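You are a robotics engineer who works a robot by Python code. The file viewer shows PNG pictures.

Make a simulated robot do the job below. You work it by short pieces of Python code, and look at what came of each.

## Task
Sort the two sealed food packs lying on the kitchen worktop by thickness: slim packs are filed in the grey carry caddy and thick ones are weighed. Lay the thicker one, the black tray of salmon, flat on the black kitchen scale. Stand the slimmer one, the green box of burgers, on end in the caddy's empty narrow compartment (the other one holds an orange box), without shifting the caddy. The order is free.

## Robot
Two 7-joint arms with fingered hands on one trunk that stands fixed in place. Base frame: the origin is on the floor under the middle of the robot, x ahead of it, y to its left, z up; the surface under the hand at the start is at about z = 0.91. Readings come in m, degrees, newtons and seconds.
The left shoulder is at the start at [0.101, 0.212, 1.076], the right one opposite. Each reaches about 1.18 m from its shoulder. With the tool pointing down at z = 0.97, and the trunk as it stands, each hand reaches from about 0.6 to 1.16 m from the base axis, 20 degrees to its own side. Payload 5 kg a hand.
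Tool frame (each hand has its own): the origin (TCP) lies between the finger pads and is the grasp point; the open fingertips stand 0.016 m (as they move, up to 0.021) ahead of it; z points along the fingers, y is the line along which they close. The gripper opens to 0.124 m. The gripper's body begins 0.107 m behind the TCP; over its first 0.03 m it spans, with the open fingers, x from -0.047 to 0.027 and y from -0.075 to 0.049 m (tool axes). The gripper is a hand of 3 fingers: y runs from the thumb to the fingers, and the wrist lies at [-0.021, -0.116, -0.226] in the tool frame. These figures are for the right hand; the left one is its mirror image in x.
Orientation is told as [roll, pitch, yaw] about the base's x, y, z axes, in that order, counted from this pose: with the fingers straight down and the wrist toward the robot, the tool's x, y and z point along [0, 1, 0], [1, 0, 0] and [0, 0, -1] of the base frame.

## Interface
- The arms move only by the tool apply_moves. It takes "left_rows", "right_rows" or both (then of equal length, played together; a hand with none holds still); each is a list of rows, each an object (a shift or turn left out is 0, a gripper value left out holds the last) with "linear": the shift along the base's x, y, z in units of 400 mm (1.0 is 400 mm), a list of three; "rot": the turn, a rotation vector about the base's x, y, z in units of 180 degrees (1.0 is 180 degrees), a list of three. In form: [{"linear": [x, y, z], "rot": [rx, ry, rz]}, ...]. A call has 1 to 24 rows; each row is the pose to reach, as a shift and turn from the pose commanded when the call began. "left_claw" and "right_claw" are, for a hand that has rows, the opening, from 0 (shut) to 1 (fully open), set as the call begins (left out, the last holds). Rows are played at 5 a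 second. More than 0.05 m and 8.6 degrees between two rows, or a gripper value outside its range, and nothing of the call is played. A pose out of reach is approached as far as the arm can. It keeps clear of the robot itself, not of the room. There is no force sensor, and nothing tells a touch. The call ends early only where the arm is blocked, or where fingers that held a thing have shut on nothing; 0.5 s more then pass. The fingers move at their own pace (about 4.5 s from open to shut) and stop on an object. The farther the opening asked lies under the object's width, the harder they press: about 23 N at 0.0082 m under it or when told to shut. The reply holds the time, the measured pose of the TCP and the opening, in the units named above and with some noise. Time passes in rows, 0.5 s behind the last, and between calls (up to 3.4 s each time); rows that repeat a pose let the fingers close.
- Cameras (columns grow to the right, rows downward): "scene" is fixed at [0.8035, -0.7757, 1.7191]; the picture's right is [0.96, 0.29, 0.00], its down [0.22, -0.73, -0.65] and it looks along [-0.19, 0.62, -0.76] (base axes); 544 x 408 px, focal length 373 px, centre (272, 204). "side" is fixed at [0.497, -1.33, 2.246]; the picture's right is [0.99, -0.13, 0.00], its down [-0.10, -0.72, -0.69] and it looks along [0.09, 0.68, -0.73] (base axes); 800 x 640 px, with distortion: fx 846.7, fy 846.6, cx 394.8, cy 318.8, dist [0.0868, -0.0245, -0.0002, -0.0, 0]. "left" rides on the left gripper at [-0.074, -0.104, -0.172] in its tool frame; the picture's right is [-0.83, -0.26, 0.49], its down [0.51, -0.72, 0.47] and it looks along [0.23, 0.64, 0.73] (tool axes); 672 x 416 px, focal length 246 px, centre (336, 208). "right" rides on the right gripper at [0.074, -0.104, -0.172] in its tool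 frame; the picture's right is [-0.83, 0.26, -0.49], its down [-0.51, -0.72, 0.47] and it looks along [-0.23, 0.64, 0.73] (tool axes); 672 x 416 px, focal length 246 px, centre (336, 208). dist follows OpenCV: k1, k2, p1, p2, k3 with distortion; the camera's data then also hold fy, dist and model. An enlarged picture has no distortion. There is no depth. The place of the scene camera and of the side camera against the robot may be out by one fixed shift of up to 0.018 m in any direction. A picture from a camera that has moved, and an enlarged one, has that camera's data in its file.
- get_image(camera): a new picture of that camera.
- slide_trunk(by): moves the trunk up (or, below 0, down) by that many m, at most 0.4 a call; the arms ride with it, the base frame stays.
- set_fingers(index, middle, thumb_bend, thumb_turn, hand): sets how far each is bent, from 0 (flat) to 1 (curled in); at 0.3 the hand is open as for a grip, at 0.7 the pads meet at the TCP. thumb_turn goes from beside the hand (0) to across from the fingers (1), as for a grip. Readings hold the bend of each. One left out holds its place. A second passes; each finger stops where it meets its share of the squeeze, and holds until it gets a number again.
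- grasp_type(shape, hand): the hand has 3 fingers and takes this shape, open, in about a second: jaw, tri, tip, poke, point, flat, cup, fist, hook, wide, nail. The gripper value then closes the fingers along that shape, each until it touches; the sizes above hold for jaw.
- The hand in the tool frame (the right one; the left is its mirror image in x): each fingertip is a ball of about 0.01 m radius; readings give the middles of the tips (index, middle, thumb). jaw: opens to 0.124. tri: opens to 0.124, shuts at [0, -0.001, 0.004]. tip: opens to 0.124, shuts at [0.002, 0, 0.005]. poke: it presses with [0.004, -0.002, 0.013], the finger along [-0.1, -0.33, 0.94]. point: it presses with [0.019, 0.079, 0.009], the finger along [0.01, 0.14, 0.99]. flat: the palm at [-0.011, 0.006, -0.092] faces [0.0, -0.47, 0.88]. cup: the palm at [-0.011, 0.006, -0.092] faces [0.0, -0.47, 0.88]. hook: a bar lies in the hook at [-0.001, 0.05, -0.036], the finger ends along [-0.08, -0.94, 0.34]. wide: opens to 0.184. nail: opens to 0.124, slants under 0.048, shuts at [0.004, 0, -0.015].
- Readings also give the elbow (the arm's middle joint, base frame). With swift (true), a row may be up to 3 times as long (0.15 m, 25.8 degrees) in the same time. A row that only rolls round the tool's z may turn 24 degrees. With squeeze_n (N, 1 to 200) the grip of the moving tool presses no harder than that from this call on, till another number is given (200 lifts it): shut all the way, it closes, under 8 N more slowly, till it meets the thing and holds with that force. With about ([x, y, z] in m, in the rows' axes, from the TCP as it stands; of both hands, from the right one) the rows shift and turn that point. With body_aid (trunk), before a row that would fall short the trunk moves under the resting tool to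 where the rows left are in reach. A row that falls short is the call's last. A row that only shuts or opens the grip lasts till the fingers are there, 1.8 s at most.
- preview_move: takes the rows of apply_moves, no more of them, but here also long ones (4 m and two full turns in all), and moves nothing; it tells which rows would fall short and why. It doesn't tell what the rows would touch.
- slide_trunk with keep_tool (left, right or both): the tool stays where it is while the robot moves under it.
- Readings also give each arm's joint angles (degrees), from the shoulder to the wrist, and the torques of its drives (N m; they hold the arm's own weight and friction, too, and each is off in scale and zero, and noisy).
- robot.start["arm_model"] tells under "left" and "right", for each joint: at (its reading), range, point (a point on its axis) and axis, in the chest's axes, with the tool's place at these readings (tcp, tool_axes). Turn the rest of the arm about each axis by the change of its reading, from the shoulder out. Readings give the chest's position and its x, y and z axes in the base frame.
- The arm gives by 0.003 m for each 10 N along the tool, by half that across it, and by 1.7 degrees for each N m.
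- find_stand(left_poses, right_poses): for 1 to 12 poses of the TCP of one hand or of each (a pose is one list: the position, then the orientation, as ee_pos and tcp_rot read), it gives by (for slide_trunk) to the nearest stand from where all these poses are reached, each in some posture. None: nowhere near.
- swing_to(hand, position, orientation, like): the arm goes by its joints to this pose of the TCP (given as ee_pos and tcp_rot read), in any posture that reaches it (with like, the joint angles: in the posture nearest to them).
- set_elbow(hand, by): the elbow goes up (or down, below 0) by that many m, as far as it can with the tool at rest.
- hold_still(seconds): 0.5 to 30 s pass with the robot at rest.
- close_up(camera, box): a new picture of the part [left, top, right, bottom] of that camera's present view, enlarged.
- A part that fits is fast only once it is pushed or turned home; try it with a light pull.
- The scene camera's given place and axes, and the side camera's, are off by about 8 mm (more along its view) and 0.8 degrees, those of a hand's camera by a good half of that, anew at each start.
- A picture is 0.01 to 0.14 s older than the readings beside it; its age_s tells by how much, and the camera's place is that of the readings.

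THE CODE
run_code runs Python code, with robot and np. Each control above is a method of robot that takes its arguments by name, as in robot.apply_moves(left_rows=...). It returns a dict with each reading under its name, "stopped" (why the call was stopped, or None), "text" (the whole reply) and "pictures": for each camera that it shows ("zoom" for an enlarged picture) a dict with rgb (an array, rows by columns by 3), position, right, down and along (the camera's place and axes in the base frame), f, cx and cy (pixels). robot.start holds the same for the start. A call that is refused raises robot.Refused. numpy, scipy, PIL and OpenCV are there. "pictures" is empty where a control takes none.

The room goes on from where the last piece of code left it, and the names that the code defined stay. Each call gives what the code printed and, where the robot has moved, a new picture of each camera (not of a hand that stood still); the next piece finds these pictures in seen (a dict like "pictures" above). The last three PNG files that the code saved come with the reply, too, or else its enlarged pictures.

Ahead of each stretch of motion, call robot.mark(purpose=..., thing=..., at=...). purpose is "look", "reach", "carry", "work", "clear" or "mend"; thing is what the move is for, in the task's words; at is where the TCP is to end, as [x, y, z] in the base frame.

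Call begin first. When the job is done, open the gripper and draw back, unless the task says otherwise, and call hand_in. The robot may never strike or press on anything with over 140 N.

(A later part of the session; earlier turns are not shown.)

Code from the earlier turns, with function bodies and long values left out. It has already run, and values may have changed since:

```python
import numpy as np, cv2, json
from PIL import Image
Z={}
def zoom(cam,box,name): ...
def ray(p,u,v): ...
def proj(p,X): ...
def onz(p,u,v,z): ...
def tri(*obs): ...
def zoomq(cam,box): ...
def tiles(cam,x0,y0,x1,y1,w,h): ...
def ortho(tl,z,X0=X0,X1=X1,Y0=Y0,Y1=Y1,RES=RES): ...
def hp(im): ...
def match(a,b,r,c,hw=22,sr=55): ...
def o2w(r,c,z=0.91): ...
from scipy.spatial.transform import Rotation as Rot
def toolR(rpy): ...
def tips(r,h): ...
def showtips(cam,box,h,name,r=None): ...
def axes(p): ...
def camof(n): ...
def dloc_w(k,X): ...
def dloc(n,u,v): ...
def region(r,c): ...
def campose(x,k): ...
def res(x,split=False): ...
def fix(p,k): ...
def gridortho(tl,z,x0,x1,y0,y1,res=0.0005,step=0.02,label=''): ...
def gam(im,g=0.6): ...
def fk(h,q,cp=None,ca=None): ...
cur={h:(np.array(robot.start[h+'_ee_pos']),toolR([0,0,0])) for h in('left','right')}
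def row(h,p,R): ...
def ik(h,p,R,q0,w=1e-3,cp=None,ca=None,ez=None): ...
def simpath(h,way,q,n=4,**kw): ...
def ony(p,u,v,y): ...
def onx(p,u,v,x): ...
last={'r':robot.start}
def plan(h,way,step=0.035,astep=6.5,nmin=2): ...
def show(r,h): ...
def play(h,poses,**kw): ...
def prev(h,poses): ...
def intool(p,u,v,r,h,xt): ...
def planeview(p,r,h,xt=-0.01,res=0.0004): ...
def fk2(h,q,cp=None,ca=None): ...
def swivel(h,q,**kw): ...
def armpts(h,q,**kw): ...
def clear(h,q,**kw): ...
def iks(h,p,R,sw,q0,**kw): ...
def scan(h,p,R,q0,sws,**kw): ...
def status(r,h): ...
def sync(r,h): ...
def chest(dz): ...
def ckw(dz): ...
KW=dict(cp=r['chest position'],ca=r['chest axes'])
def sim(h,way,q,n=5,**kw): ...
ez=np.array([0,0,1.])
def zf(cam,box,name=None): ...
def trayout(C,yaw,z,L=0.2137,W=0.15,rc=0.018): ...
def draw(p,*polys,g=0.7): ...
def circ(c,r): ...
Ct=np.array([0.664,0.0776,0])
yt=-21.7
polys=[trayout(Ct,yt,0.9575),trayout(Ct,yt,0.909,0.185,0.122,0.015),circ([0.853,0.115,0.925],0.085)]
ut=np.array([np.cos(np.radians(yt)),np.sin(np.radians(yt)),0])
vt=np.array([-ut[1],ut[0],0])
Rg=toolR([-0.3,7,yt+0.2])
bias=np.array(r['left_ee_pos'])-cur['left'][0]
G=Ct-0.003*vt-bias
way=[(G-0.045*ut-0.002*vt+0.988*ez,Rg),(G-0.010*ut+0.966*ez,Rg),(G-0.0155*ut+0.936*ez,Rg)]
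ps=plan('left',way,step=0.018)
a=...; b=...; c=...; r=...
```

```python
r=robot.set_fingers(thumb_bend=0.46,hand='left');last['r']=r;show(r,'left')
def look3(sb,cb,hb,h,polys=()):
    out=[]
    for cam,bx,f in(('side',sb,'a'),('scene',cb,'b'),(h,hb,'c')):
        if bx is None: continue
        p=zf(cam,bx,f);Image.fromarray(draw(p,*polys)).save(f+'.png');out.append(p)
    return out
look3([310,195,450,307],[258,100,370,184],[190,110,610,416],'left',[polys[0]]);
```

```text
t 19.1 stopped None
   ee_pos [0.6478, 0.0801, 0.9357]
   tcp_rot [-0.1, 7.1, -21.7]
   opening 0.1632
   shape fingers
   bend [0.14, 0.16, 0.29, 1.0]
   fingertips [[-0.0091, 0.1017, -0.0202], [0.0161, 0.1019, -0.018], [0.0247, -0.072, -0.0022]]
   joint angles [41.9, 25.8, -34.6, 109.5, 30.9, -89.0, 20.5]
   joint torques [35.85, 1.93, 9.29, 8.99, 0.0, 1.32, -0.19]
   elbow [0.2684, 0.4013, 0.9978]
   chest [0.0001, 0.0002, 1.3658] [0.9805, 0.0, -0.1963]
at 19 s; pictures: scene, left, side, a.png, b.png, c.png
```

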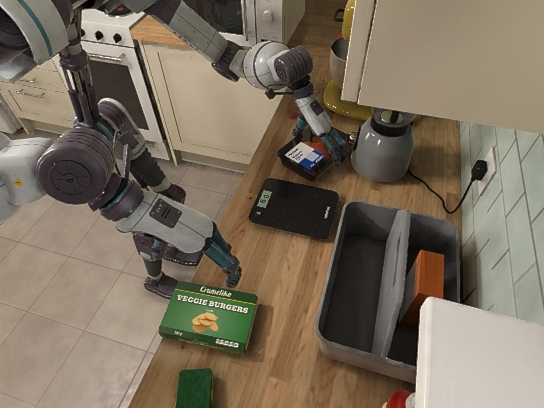

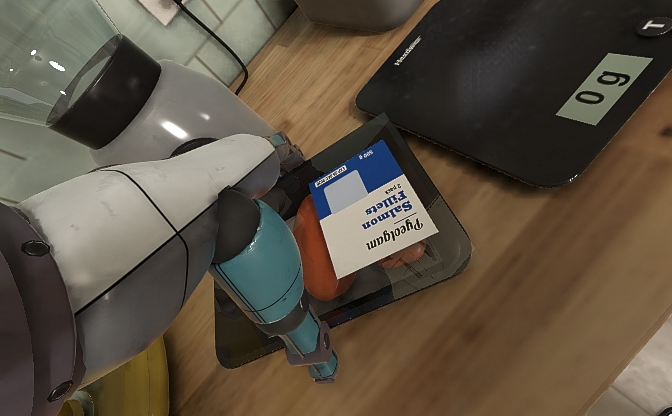

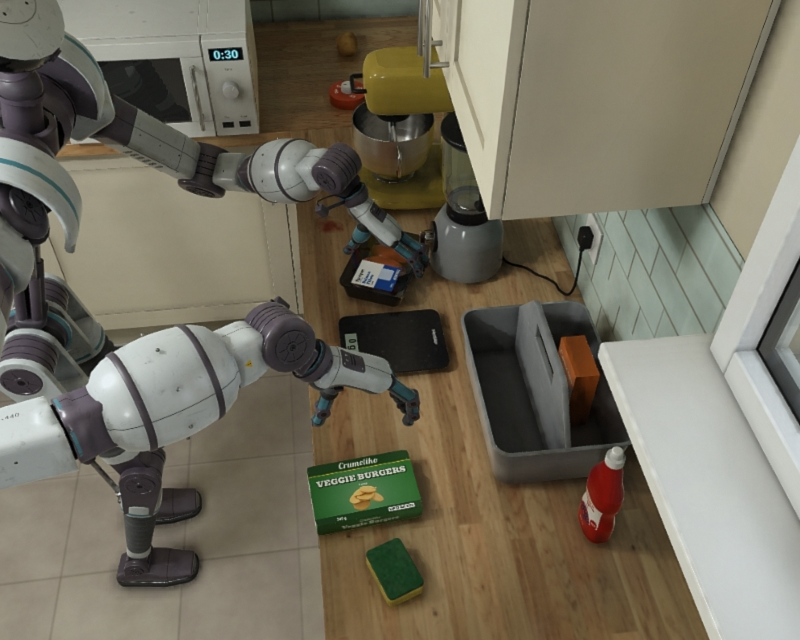

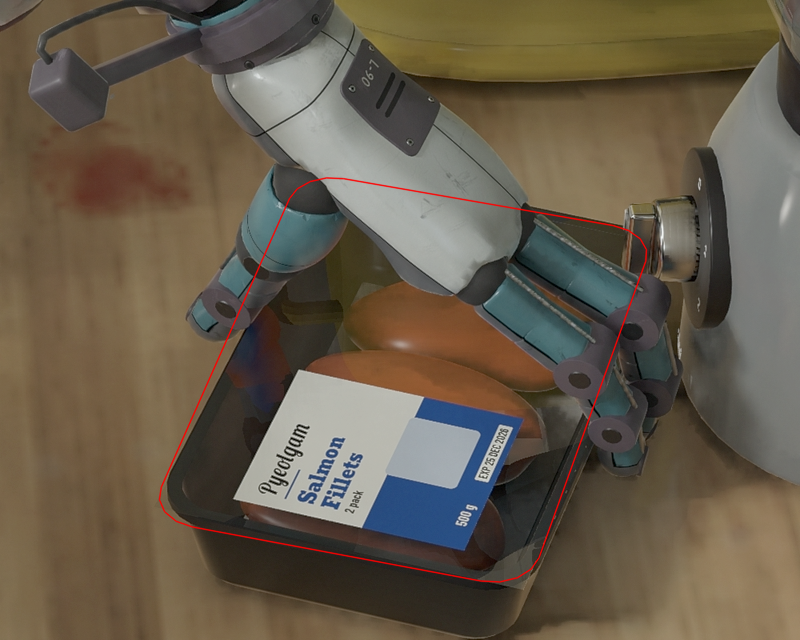

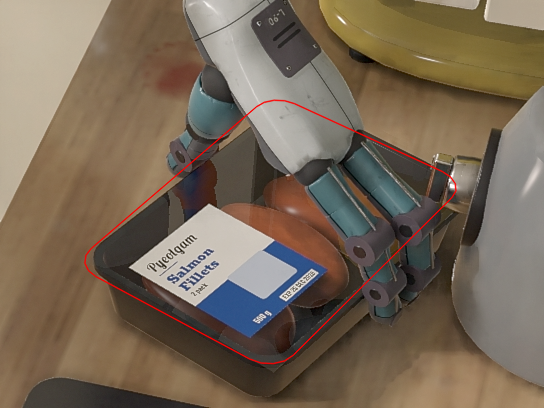

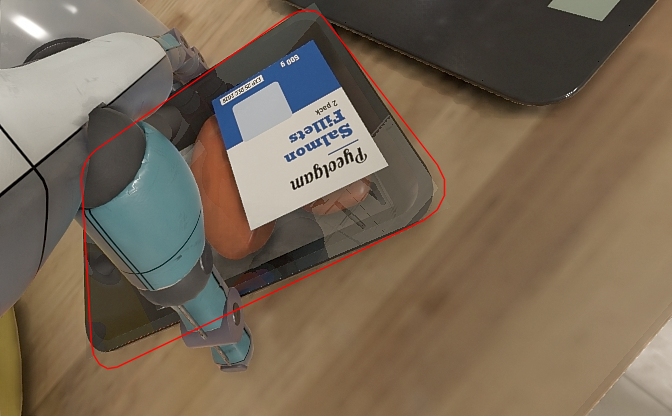

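```python
r=robot.hold_still(seconds=0.5);last['r']=r;show(r,'left')
look3([310,195,450,307],[258,100,370,184],[190,110,610,416],'left',[polys[0]]);
```

```text
t 19.6 stopped None
   ee_pos [0.6477, 0.0801, 0.9357]
   tcp_rot [-0.1, 7.0, -21.7]
   opening 0.1629
   shape fingers
   bend [0.14, 0.16, 0.26, 1.0]
   fingertips [[-0.0091, 0.1017, -0.0202], [0.0161, 0.1019, -0.018], [0.0269, -0.0723, -0.0024]]
   joint angles [41.9, 25.8, -34.6, 109.5, 30.9, -88.9, 20.4]
   joint torques [35.13, 2.56, 8.91, 9.35, -0.21, 1.18, -0.18]
   elbow [0.27, 0.4018, 0.9984]
   chest [-0.0001, 0.0002, 1.3658] [0.9806, 0.0, -0.1962]
at 20 s; pictures: scene, side, a.png, b.png, c.png
```

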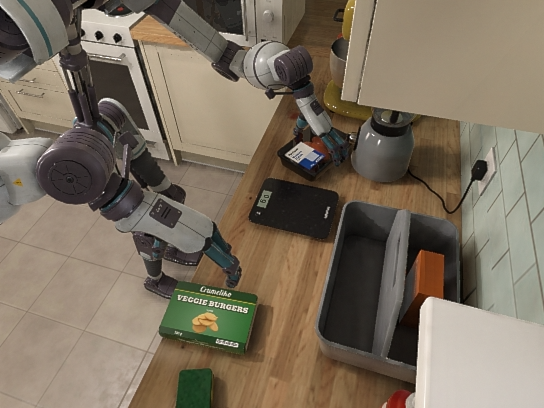

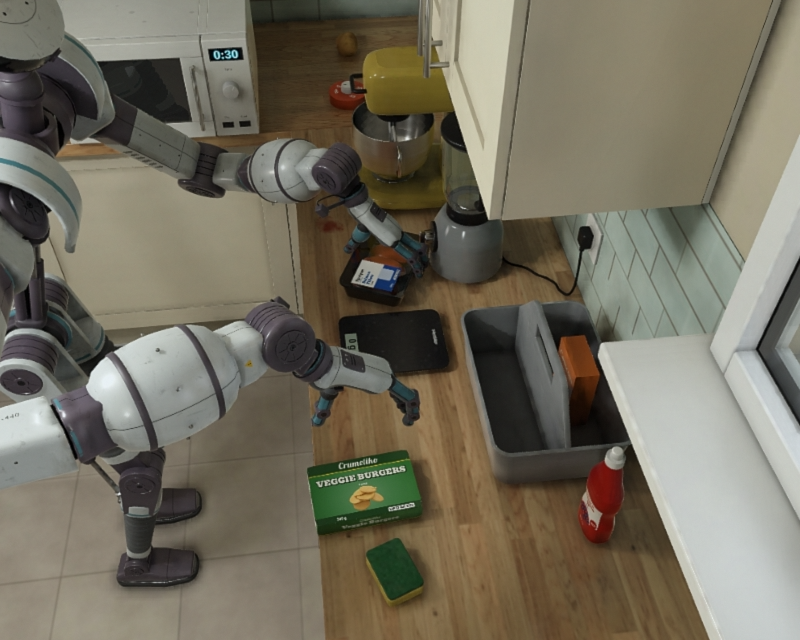

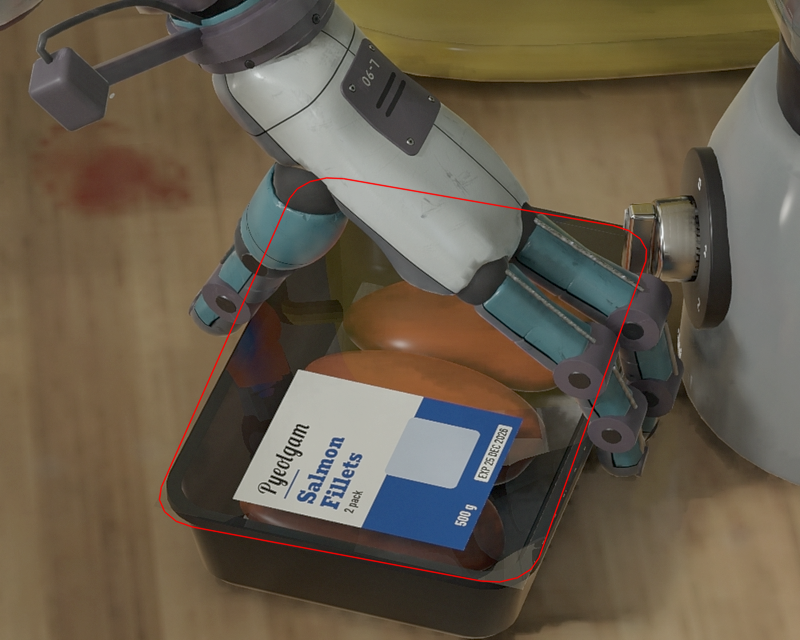

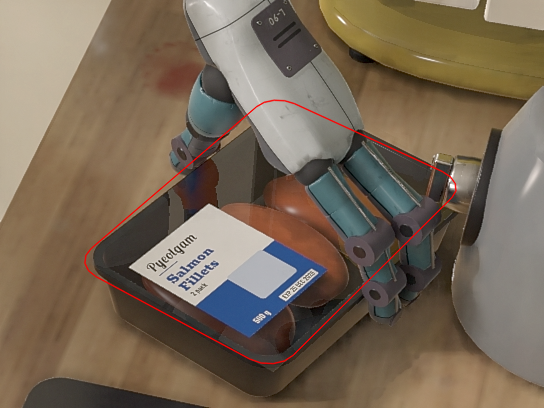

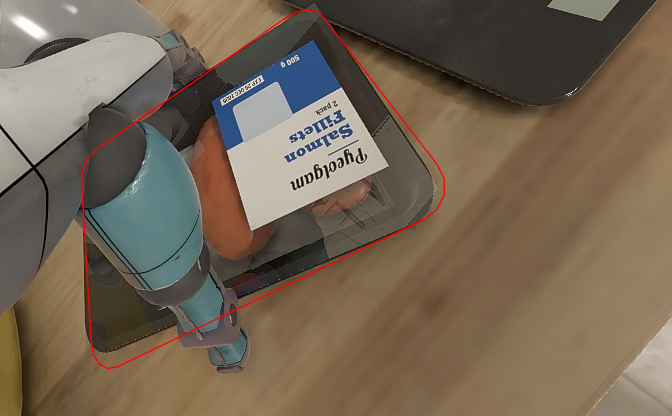

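```python
r=robot.set_fingers(middle=0.3,hand='left');last['r']=r;show(r,'left')
look3([310,195,450,307],[258,100,370,184],[190,110,610,416],'left',[polys[0]]);
```

```text
t 21.0 stopped None
   ee_pos [0.6485, 0.0809, 0.9371]
   tcp_rot [0.0, 6.4, -21.8]
   opening 0.1638
   shape fingers
   bend [0.15, 0.2, 0.12, 1.0]
   fingertips [[-0.0096, 0.1012, -0.0187], [0.0163, 0.0954, -0.0048], [0.0257, -0.0738, -0.0043]]
   joint angles [41.8, 25.9, -34.5, 109.7, 30.7, -88.6, 20.4]
   joint torques [32.07, 3.18, 7.89, 8.0, 0.14, 0.56, -0.21]
   elbow [0.2682, 0.4039, 0.9975]
   chest [-0.0003, 0.0002, 1.3659] [0.9806, 0.0, -0.1958]
at 21 s; pictures: scene, side, a.png, b.png, c.png
```

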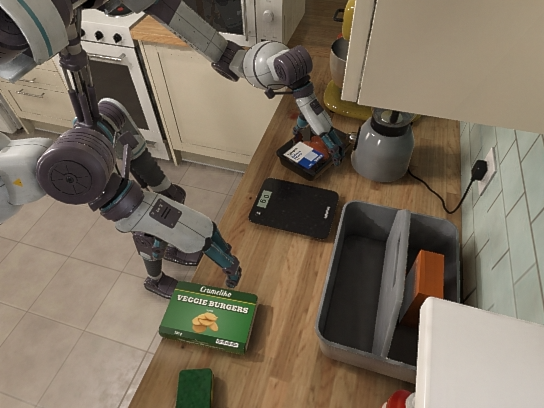

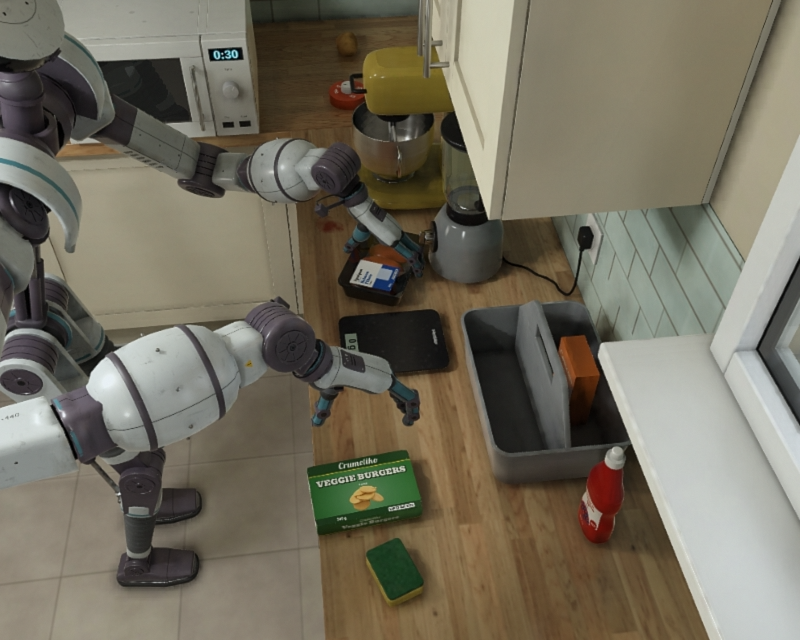

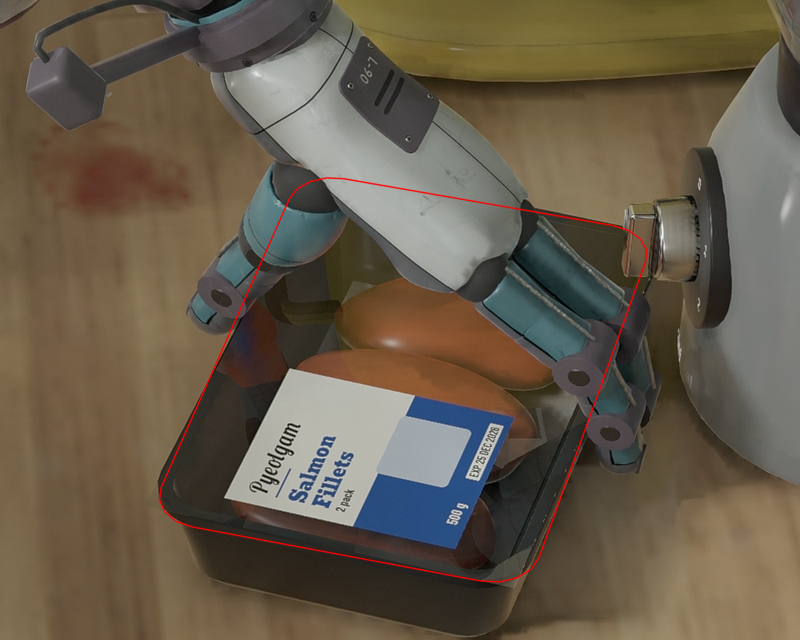

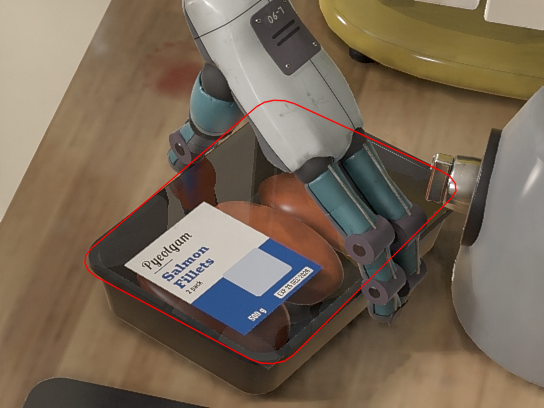

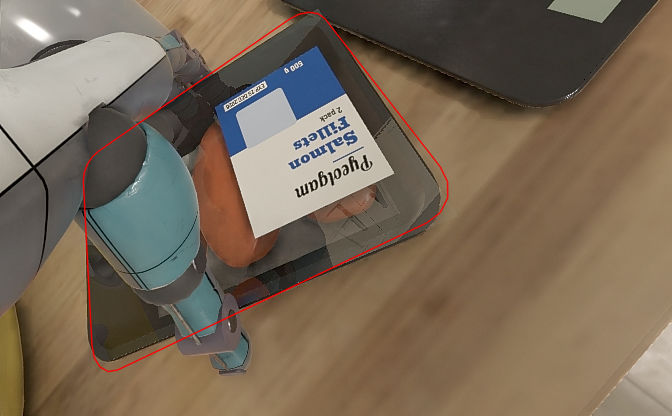

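```python
r=robot.set_fingers(index=0.3,hand='left');last['r']=r;show(r,'left')
look3([310,195,450,307],[258,100,370,184],[190,110,610,416],'left',[polys[0]]);
```

```text
t 22.0 stopped None
   ee_pos [0.6478, 0.0799, 0.9389]
   tcp_rot [-0.1, 6.1, -21.9]
   opening 0.1646
   shape fingers
   bend [0.14, 0.2, 0.12, 1.0]
   fingertips [[-0.0106, 0.1005, -0.0143], [0.0162, 0.0929, -0.0034], [0.0256, -0.0742, -0.004]]
   joint angles [41.6, 25.9, -34.3, 109.9, 30.7, -88.2, 20.4]
   joint torques [30.22, 3.71, 7.06, 7.09, 0.28, 0.05, -0.25]
   elbow [0.2648, 0.4035, 1.0]
   chest [-0.0004, 0.0001, 1.3658] [0.9806, 0.0, -0.1958]
at 22 s; pictures: scene, side, a.png, b.png, c.png
```

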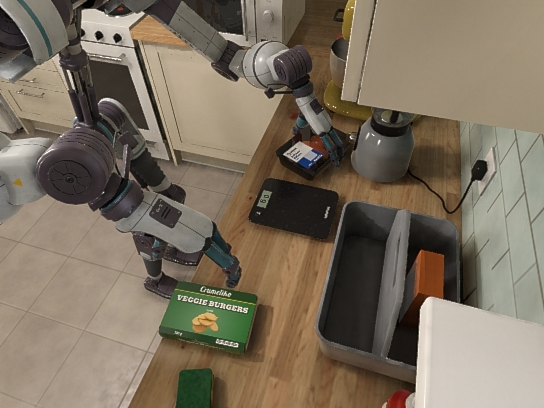

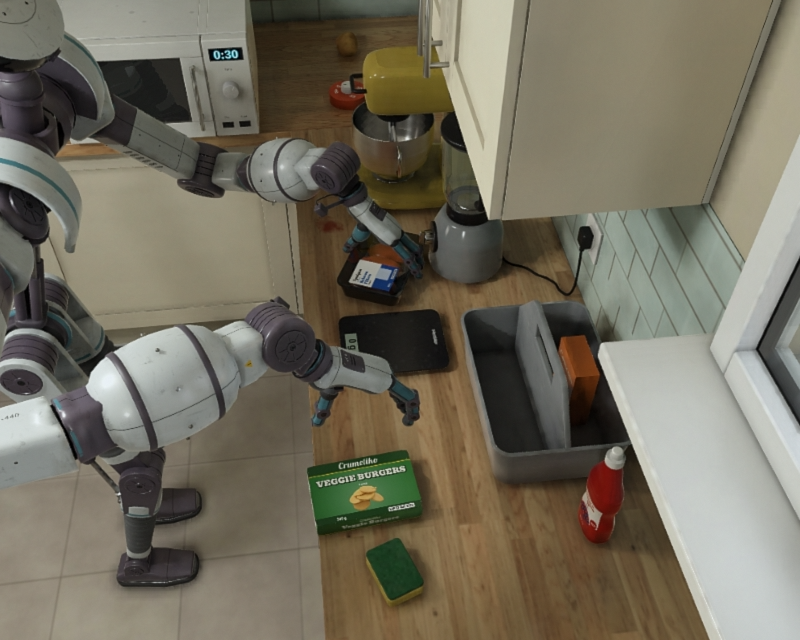

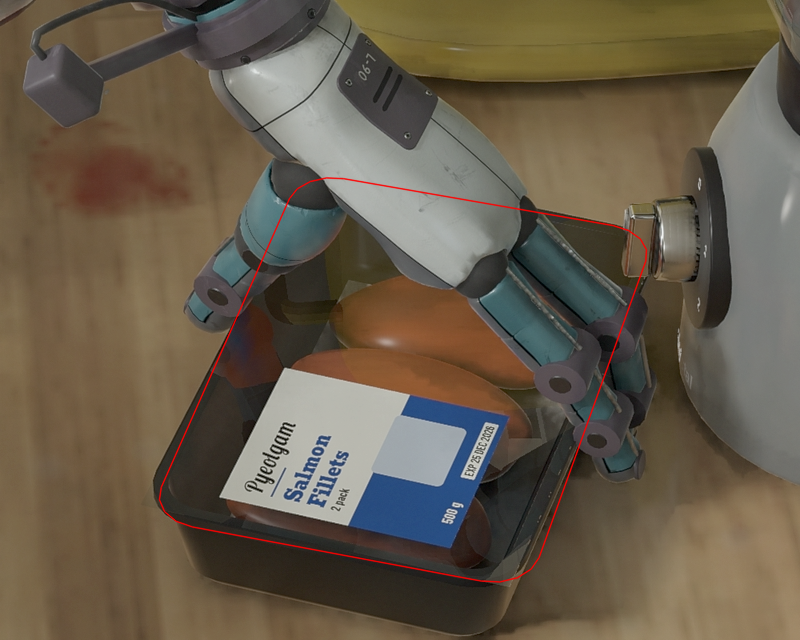

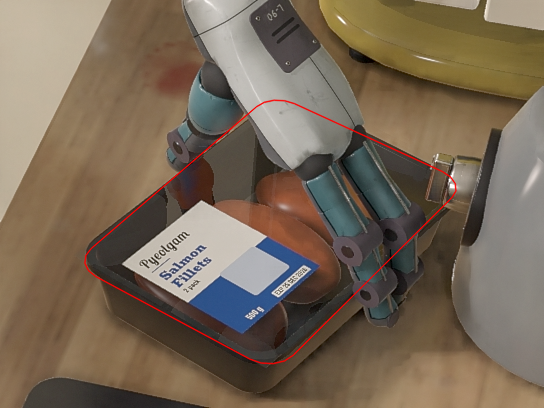

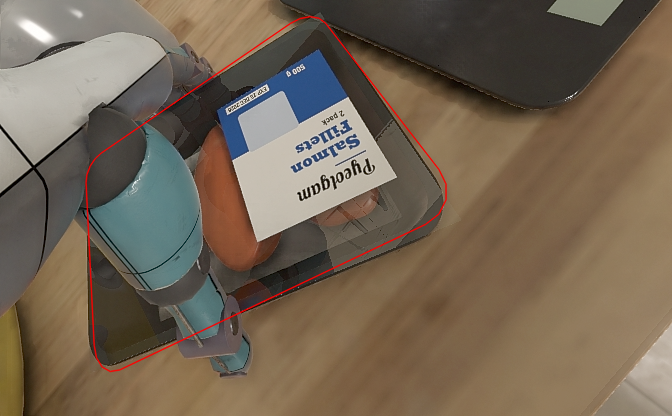

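```python
p0,Rc=cur['left']
ps=plan('left',[(p0+[-0.003,0,0.008],Rc),(p0+[-0.028,0,0.016],Rc)],step=0.008)
robot.mark(purpose='carry',thing='black tray of salmon',at=[0.656,-0.142,0.957])
r=play('left',ps)
look3([300,190,440,302],[250,95,362,179],[190,110,610,416],'left');
```

```text
t 23.8 stopped None
   ee_pos [0.6206, 0.0806, 0.9533]
   tcp_rot [-0.1, 7.3, -21.7]
   opening 0.1544
   shape fingers
   bend [0.17, 0.23, 0.13, 1.0]
   fingertips [[-0.0094, 0.0928, -0.0064], [0.0162, 0.0854, 0.0006], [0.0263, -0.0731, -0.0026]]
   joint angles [40.9, 26.7, -34.1, 114.3, 31.3, -92.3, 22.3]
   joint torques [33.9, 1.99, 8.17, 8.46, -0.05, 1.25, -0.17]
   elbow [0.2627, 0.41, 0.9968]
   chest [-0.0001, 0.0002, 1.3659] [0.9806, 0.0, -0.1959]
   rows 7 cmd [0.6193 0.0808 0.9515]
at 24 s; pictures: scene, left, side, a.png, b.png, c.png
```

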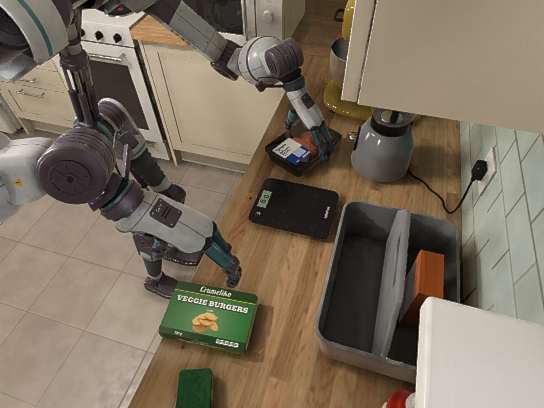

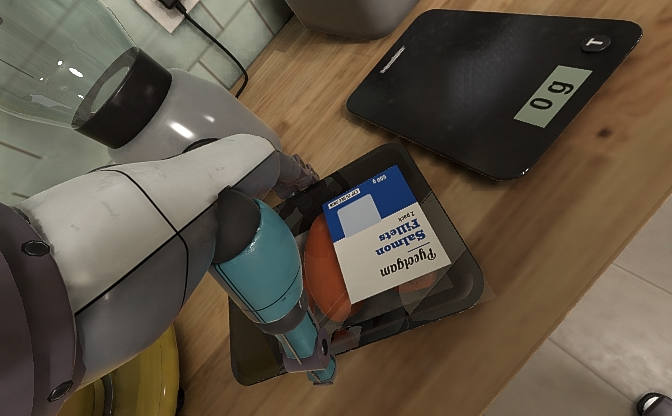

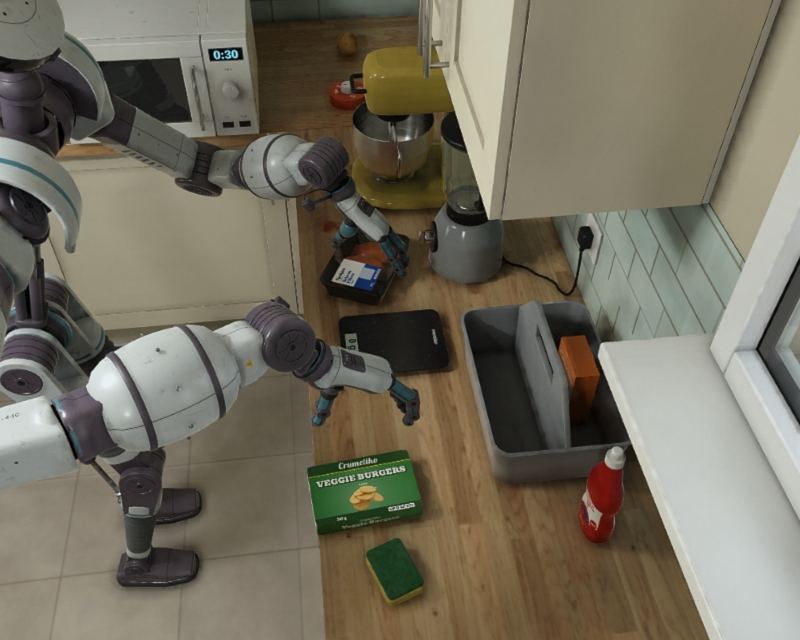

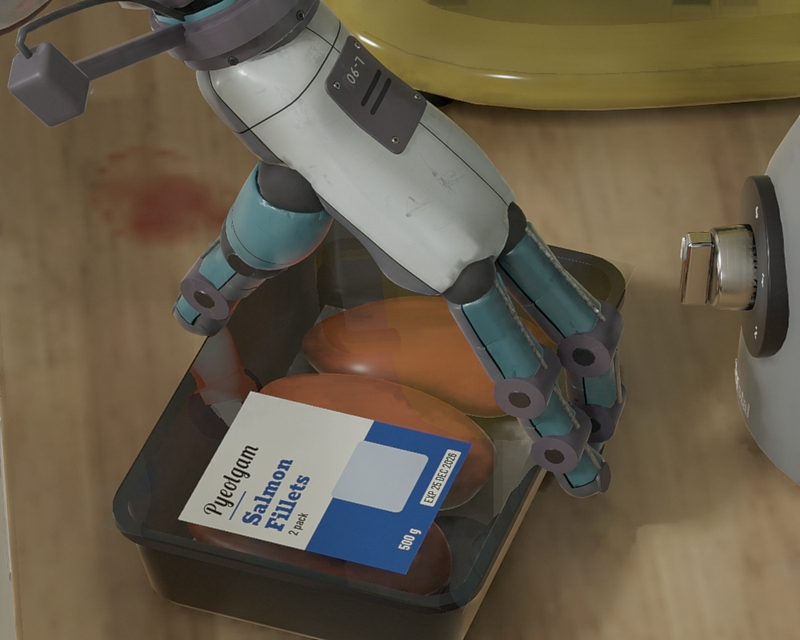

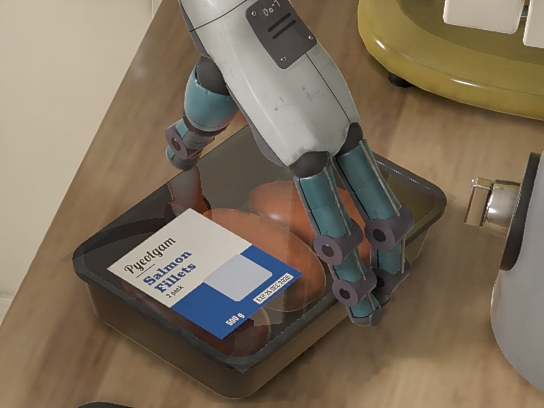

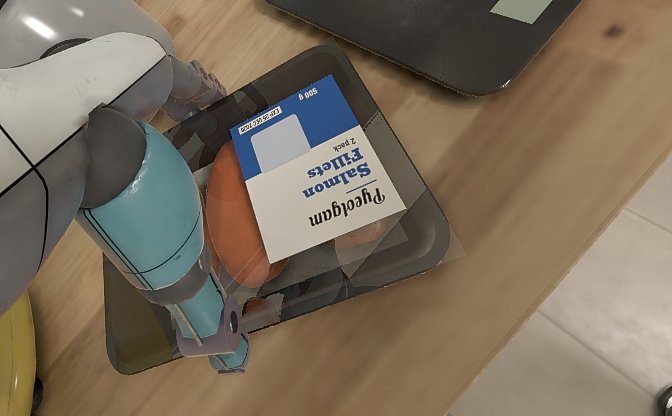

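```python
rD=last['r']
for k in 'abc': Z['D'+k]=Z[k]
def totool(X,r,h): return (np.array(X)-np.array(r[h+'_ee_pos']))@toolR(r[h+'_tcp_rot'])
for nm,o in {'thIPcap':[('Da',204,299),('Db',177,140),('Dc',234,321)],'iDIP':[('Da',553,457),('Db',345,293),('Dc',213,78)],'iPIP':[('Da',519,397),('Db',326,246),('Dc',195,66)]}.items():
    X,e=tri(*o);print(nm,X,totool(X,rD,'left'),np.round(e,4))
print('mPIP',intool(Z['Da'],583,356,rD,'left',0.006),'mDIP',intool(Z['Da'],594,424,rD,'left',0.005))
print(rD['left_fingertips'],tips(rD,'left'))
L=[]
for o in ([('Da',471,444),('Db',304,277),('Dc',231,127)],[('Da',407,574),('Db',223,339),('Dc',332,75)],[('Da',178,519),('Db',107,268),('Dc',405,209)],[('Da',250,392),('Db',188,208),('Dc',270,263)]):
    X,e=tri(*o);L.append(X);print(X,np.round(e,4))
L0=np.array([[0.628,0.1045,0.9575],[0.5955,0.034,0.9575],[0.512,0.0735,0.9575],[0.545,0.144,0.9575]])
def traypose(L):
    L=np.array(L);Rr,_=Rot.align_vectors(L-L.mean(0),L0-L0.mean(0))
    C=L.mean(0)+Rr.apply(np.array([0.5937,0.1387,0.9575])-L0.mean(0));Rw=Rr*Rot.from_euler('z',-25.3,degrees=True)
    print('tray top centre',C,'rpy',Rw.as_euler('xyz',degrees=True));return C,Rw.as_matrix()
traypose(L)
p=zf('side',[315,205,395,269],'Dth');Image.fromarray(gam(p['rgb'])).save('a.png')
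p=zf('left',[220,270,400,400],'Dthl');Image.fromarray(gam(p['rgb'])).save('b.png')
p=zf('scene',[262,98,342,158],'Dthc');Image.fromarray(cv2.resize(gam(p['rgb']),None,fx=2,fy=2,interpolation=cv2.INTER_CUBIC)).save('c.png')
```

```text
thIPcap [0.564  0.1123 0.9907] [ 0.0085 -0.0685 -0.0289] [0.0004 0.0024 0.0021]
iDIP [0.6935 0.0303 0.9686] [-0.0199  0.0836 -0.0261] [0.0017 0.0005 0.0016]
iPIP [0.6795 0.033  0.9994] [-0.0225  0.0659 -0.0549] [0.0016 0.0004 0.0019]
mPIP [ 0.006   0.0835 -0.0556] mDIP [ 0.005   0.0929 -0.0232]
[[-0.0094, 0.0928, -0.0064], [0.0162, 0.0854, 0.0006], [0.0263, -0.0731, -0.0026]] [[0.7034 0.0375 0.9479]
 [0.7052 0.0644 0.9418]
 [0.5633 0.1317 0.9651]]
[0.6634 0.0502 0.9571] [0.0017 0.0016 0.0012]
[ 0.6297 -0.0172  0.9562] [0.0007 0.0014 0.0021]
[0.5459 0.0229 0.9574] [0.0001 0.0006 0.0006]
[0.5792 0.0909 0.9582] [0.0003 0.0005 0.0008]
tray top centre [0.6288 0.0861 0.9579] rpy [  0.6701   0.7109 -26.0471]
at 24 s; pictures: a.png, b.png, c.png
```

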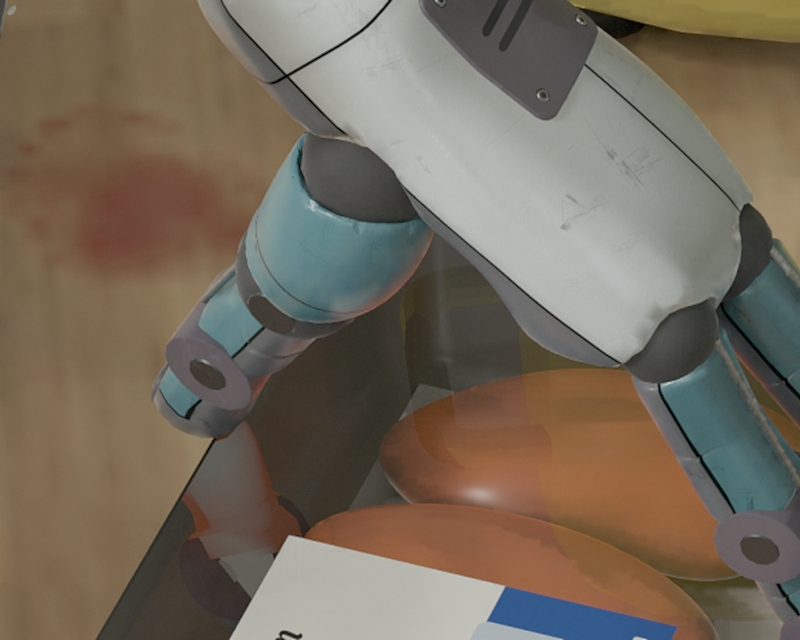

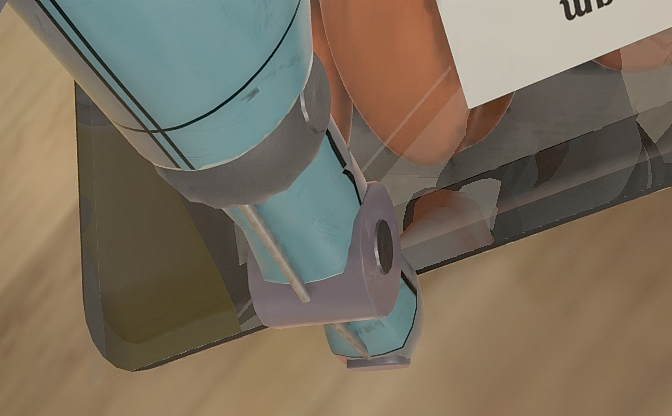

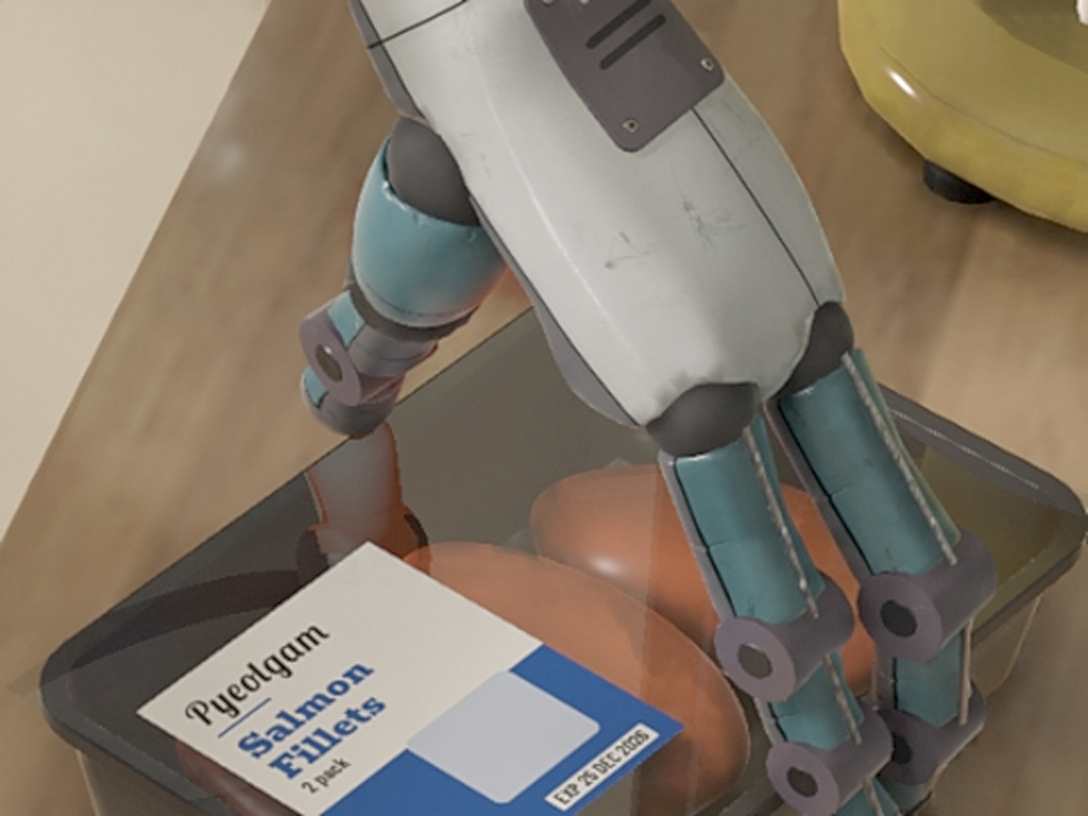

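```python
Ct=np.array([0.6288,0.0861,0]);yt=-26.0
def uv(y): u=np.array([np.cos(np.radians(y)),np.sin(np.radians(y)),0]);return u,np.array([-u[1],u[0],0])
PIT=33
MT={'left':np.array([0.0035,0.041,0.005]),'right':np.array([-0.0035,0.041,0.005])}
def endpose(h,C,yaw,half,z):
    u,v=uv(yaw);s=1 if h=='left' else -1
    R=toolR([0,PIT,yaw+90*s]);T_=np.array([C[0],C[1],z])+s*half*v
    return T_-R@MT[h],R
r=last['r'];KW=dict(cp=r['chest position'],ca=r['chest axes'])
Cs=np.array([0.675,-0.142,0])
Q={}
for h in('left','right'):
    way=([(cur['left'][0]+[0,0,0.05],cur['left'][1])] if h=='left' else [])+[endpose(h,Ct,yt,0.135,1.0),endpose(h,Ct,yt,0.135,0.938),endpose(h,Ct,yt,0.107,0.938)]
    q=sim(h,way,r[h+'_joint angles'],n=8,**KW)
    q2=sim(h,[endpose(h,Ct,yt,0.107,0.985),endpose(h,Cs,0,0.107,0.985),endpose(h,Cs,0,0.107,0.957)],q,**KW);Q[h]=(q,q2);print()
def armdist(ql,qr):
    A=armpts('left',ql,**KW);B=armpts('right',qr,**KW)
    return min((round(float(np.linalg.norm(a[0]-b[0])-a[1]-b[1]),3),a[2],b[2]) for a in A for b in B)
print(armdist(Q['left'][0],Q['right'][0]),armdist(Q['left'][1],Q['right'][1]))
wl=[(cur['left'][0]+[0,0,0.05],cur['left'][1])];wr=[cur['right']]
sync(r,'right');wr=[cur['right']]
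for a in [(Ct,yt,0.135,1.0),(Ct,yt,0.135,0.938),(Ct,yt,0.107,0.938),(Ct,yt,0.107,0.985),(Cs,0,0.107,0.985),(Cs,0,0.107,0.957)]:
    wl.append(endpose('left',*a));wr.append(endpose('right',*a))
print(robot.preview_move(left_rows=[row('left',*p) for p in wl],right_rows=[row('right',*p) for p in wr])['text'])
```

```text
[0.619 0.081 1.002] [ 44  26 -33 116  34 -97  23] err 0.0 sw 38 el [0.28 0.41 1.01] wr [0.55 0.13 1.24] (0.098, 'mixb', 'fore')
[0.677 0.177 1.027] [  61   35  -41   99   54 -115  105] err 0.0 sw 52 el [0.35 0.47 1.12] wr [0.67 0.21 1.28] (-0.02, 'mixh', 'fore')
[0.677 0.177 0.965] [  57   35  -43   97   51 -110  103] err 0.0 sw 53 el [0.33 0.47 1.1 ] wr [0.67 0.21 1.22] (-0.02, 'mixh', 'fore')
[0.665 0.152 0.965] [  56   33  -43   99   51 -111  106] err 0.0 sw 52 el [0.33 0.45 1.09] wr [0.66 0.18 1.22] (-0.014, 'mixh', 'fore')
[0.665 0.152 1.012] [  59   33  -42  100   53 -115  107] err 0.0 sw 51 el [0.34 0.45 1.1 ] wr [0.66 0.18 1.26] (-0.001, 'mixh', 'fore')
[ 0.678 -0.067  1.012] [  68   15  -56   92   54 -115  149] err 0.0 sw 51 el [0.42 0.31 1.12] wr [ 0.66 -0.04  1.26] (0.019, 'mixh', 'fore')
[ 0.678 -0.067  0.984] [  66   15  -57   91   52 -113  149] err 0.0 sw 51 el [0.42 0.31 1.11] wr [ 0.66 -0.04  1.24] (0.081, 'blend', 'wrist')

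[ 0.587 -0.008  1.027] [  59   27  -50  111   58 -115  172] err 0.029 sw 51 el [ 0.36 -0.4   1.08] wr [ 0.57 -0.06  1.26] (0.128, 'top', 'elbow')
[ 0.587 -0.008  0.965] [  53   25  -49  109   50 -115  172] err 0.017 sw 47 el [ 0.33 -0.39  1.04] wr [ 0.56 -0.04  1.2 ] (0.109, 'top', 'fore')
[0.599 0.017 0.965] [  54   21  -50  106   49 -115  172] err 0.018 sw 46 el [ 0.35 -0.36  1.04] wr [ 0.58 -0.02  1.2 ] (0.107, 'top', 'fore')
[0.599 0.017 1.012] [  59   23  -51  107   55 -115  172] err 0.027 sw 49 el [ 0.37 -0.37  1.07] wr [ 0.58 -0.03  1.24] (0.113, 'top', 'fore')
[ 0.678 -0.217  1.012] [  66   44  -52  100   64 -107  134] err 0.0 sw 64 el [ 0.33 -0.52  1.17] wr [ 0.66 -0.24  1.26] (0.136, 'top', 'elbow')
[ 0.678 -0.217  0.984] [  64   44  -53   99   62 -105  133] err 0.0 sw 65 el [ 0.32 -0.52  1.16] wr [ 0.66 -0.24  1.24] (0.155, 'cab', 'wrist')

(0.089, 'wrist', 'wrist') (0.072, 'wrist', 'wrist')
right hand would fall short: row 2, 3, 4, 5, 6 (row 2: joint 6, 7 at its end (1 is at the shoulder); short by 0.058 m and 13.0 degrees; another posture of the arm reaches the last pose; with body_aid the robot looks for a place from which the rows are in reach)
left fingertips at the last pose, as now bent (base frame): [[0.688, 0.015, 0.939], [0.663, 0.005, 0.936], [0.653, -0.126, 1.026]]
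right fingertips at the last pose, as now bent (base frame): [[0.687, -0.275, 0.941], [0.662, -0.275, 0.939], [0.678, -0.156, 1.02]]
at 24 s; pictures: scene, side
```

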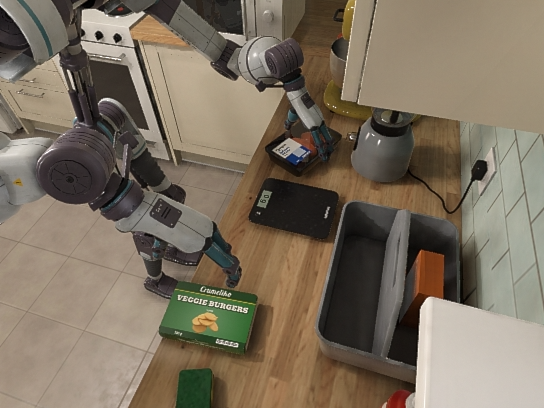

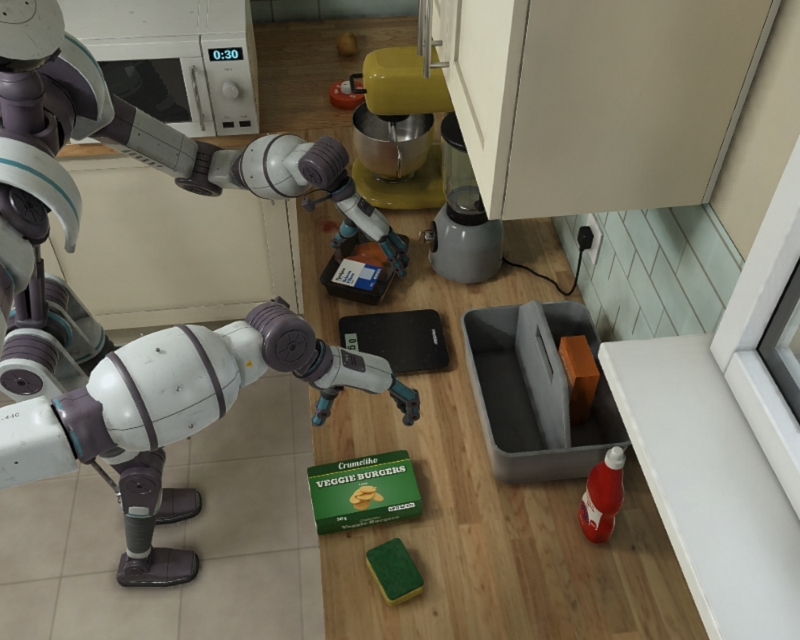

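```python
def endpose(h,C,yaw,half,z,lean=25,pit=33,dy=0):
    u,v=uv(yaw);s=1 if h=='left' else -1
    R=Rot.from_euler('z',-s*dy,degrees=True).as_matrix()@Rot.from_rotvec(-v*np.radians(lean)).as_matrix()@toolR([0,pit,yaw+90*s]);T_=np.array([C[0],C[1],z])+s*half*v
    return T_-R@MT[h],R
for lean,pit in((15,33),(25,33),(35,33)):
  print('lean',lean)
  for h in('left','right'):
    k=dict(lean=lean,pit=pit)
    way=([(cur['left'][0]+[0,0,0.05],cur['left'][1])] if h=='left' else [])+[endpose(h,Ct,yt,0.135,1.0,**k),endpose(h,Ct,yt,0.107,0.938,**k)]
    q=sim(h,way,r[h+'_joint angles'],n=8,**KW)
    q2=sim(h,[endpose(h,Ct,yt,0.107,0.985,**k),endpose(h,Cs,0,0.107,0.985,**k)],q,**KW);Q[h]=(q,q2)
  print(armdist(Q['left'][0],Q['right'][0]),armdist(Q['left'][1],Q['right'][1]))
```

```text
lean 15
[0.619 0.081 1.002] [ 44  26 -33 116  34 -97  23] err 0.0 sw 38 el [0.28 0.41 1.01] wr [0.55 0.13 1.24] (0.098, 'mixb', 'fore')
[0.671 0.181 1.027] [  43   23  -16  109   33 -115   90] err 0.0 sw 28 el [0.28 0.39 1.  ] wr [0.61 0.24 1.26] (0.021, 'mixh', 'fore')
[0.659 0.155 0.965] [  38   22  -19  109   29 -110   91] err 0.0 sw 29 el [0.25 0.38 0.98] wr [0.59 0.22 1.2 ] (0.024, 'mixh', 'fore')
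[0.659 0.155 1.012] [  41   22  -18  111   31 -115   92] err 0.0 sw 28 el [0.27 0.38 0.99] wr [0.59 0.22 1.25] (0.043, 'mixh', 'fore')
[ 0.672 -0.067  1.012] [  58   13  -49  103   32 -115  145] err 0.0 sw 42 el [0.38 0.3  1.05] wr [ 0.59 -0.04  1.25] (0.071, 'mixh', 'fore')
[ 0.58  -0.005  1.027] [  53   26  -51  120   38 -115  172] err 0.031 sw 48 el [ 0.33 -0.4   1.05] wr [ 0.5  -0.04  1.24] (0.134, 'top', 'fore')
[0.593 0.02  0.965] [  49   20  -52  114   30 -115  172] err 0.018 sw 44 el [ 0.32 -0.35  1.01] wr [0.51 0.01 1.19] (0.095, 'top', 'fore')
[0.593 0.02  1.012] [  53   22  -52  116   35 -115  172] err 0.028 sw 46 el [ 0.34 -0.37  1.04] wr [ 0.51 -0.    1.23] (0.099, 'top', 'fore')
[ 0.672 -0.217  1.012] [ 58  48 -49 111  52 -98 138] err 0.0 sw 64 el [ 0.28 -0.55  1.15] wr [ 0.59 -0.24  1.25] (0.132, 'top', 'elbow')
(0.094, 'wrist', 'wrist') (0.072, 'wrist', 'wrist')
lean 25
[0.619 0.081 1.002] [ 44  26 -33 116  34 -97  23] err 0.0 sw 38 el [0.28 0.41 1.01] wr [0.55 0.13 1.24] (0.098, 'mixb', 'fore')
[0.667 0.183 1.026] [  35   14   -4  114   23 -111   79] err 0.0 sw 15 el [0.24 0.33 0.95] wr [0.56 0.26 1.25] (0.023, 'mixh', 'wrist')
[0.655 0.157 0.964] [  29   13   -7  114   20 -104   80] err 0.0 sw 15 el [0.2  0.32 0.93] wr [0.55 0.24 1.18] (0.027, 'mixh', 'wrist')
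[0.655 0.157 1.011] [  33   13   -6  116   21 -110   81] err 0.0 sw 15 el [0.23 0.31 0.94] wr [0.55 0.24 1.23] (0.051, 'mixh', 'wrist')
[ 0.667 -0.067  1.011] [  36   -7  -27  109  -11 -114  113] err 0.0 sw 5 el [0.25 0.14 0.95] wr [ 0.54 -0.04  1.23] (0.086, 'top', 'fore')
[ 0.576 -0.003  1.026] [  50   25  -54  124   24 -115  172] err 0.03 sw 47 el [ 0.31 -0.39  1.03] wr [ 0.46 -0.02  1.22] (0.124, 'top', 'fore')
[0.589 0.022 0.964] [  46   20  -56  117   16 -115  172] err 0.017 sw 42 el [ 0.3  -0.34  1.  ] wr [0.46 0.03 1.17] (0.092, 'top', 'fore')
[0.589 0.022 1.011] [  50   22  -55  120   21 -115  172] err 0.027 sw 45 el [ 0.32 -0.36  1.02] wr [0.47 0.01 1.2 ] (0.095, 'top', 'fore')
[ 0.667 -0.217  1.011] [ 54  51 -48 118  44 -91 141] err 0.0 sw 66 el [ 0.25 -0.57  1.14] wr [ 0.54 -0.24  1.23] (0.136, 'top', 'fore')
(0.088, 'fore', 'wrist') (0.072, 'wrist', 'wrist')
lean 35
[0.619 0.081 1.002] [ 44  26 -33 116  34 -97  23] err 0.0 sw 38 el [0.28 0.41 1.01] wr [0.55 0.13 1.24] (0.098, 'mixb', 'fore')
[0.663 0.184 1.024] [  29   14    0  118   24 -100   78] err 0.0 sw 14 el [0.2  0.32 0.93] wr [0.53 0.28 1.22] (0.04, 'mixh', 'wrist')
[0.651 0.159 0.962] [ 23  12  -3 118  21 -93  77] err 0.0 sw 13 el [0.15 0.31 0.91] wr [0.52 0.25 1.16] (0.043, 'mixh', 'wrist')
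[0.651 0.159 1.009] [ 27  12  -2 120  22 -99  79] err 0.0 sw 13 el [0.18 0.31 0.92] wr [0.52 0.25 1.2 ] (0.064, 'mixh', 'wrist')
[ 0.663 -0.067  1.009] [  30   -9  -27  113  -19 -103  110] err 0.0 sw 1 el [0.2  0.12 0.93] wr [ 0.5  -0.04  1.2 ] (0.102, 'top', 'fore')
[ 0.572 -0.001  1.024] [  47   24  -58  126    9 -115  172] err 0.027 sw 46 el [ 0.3  -0.38  1.01] wr [0.42 0.01 1.19] (0.119, 'top', 'fore')
[0.585 0.024 0.962] [  44   19  -60  118    2 -115  172] err 0.014 sw 41 el [ 0.29 -0.34  0.98] wr [0.43 0.05 1.14] (0.093, 'top', 'fore')
[0.585 0.024 1.009] [  47   21  -59  122    6 -115  172] err 0.024 sw 44 el [ 0.3  -0.35  1.  ] wr [0.43 0.04 1.18] (0.095, 'top', 'fore')
[ 0.663 -0.217  1.009] [ 50  55 -50 122  33 -83 146] err 0.0 sw 69 el [ 0.23 -0.59  1.14] wr [ 0.5  -0.24  1.2 ] (0.125, 'top', 'fore')
(0.078, 'fore', 'wrist') (0.072, 'wrist', 'wrist')
at 24 s; pictures: none, as the robot has not moved
```

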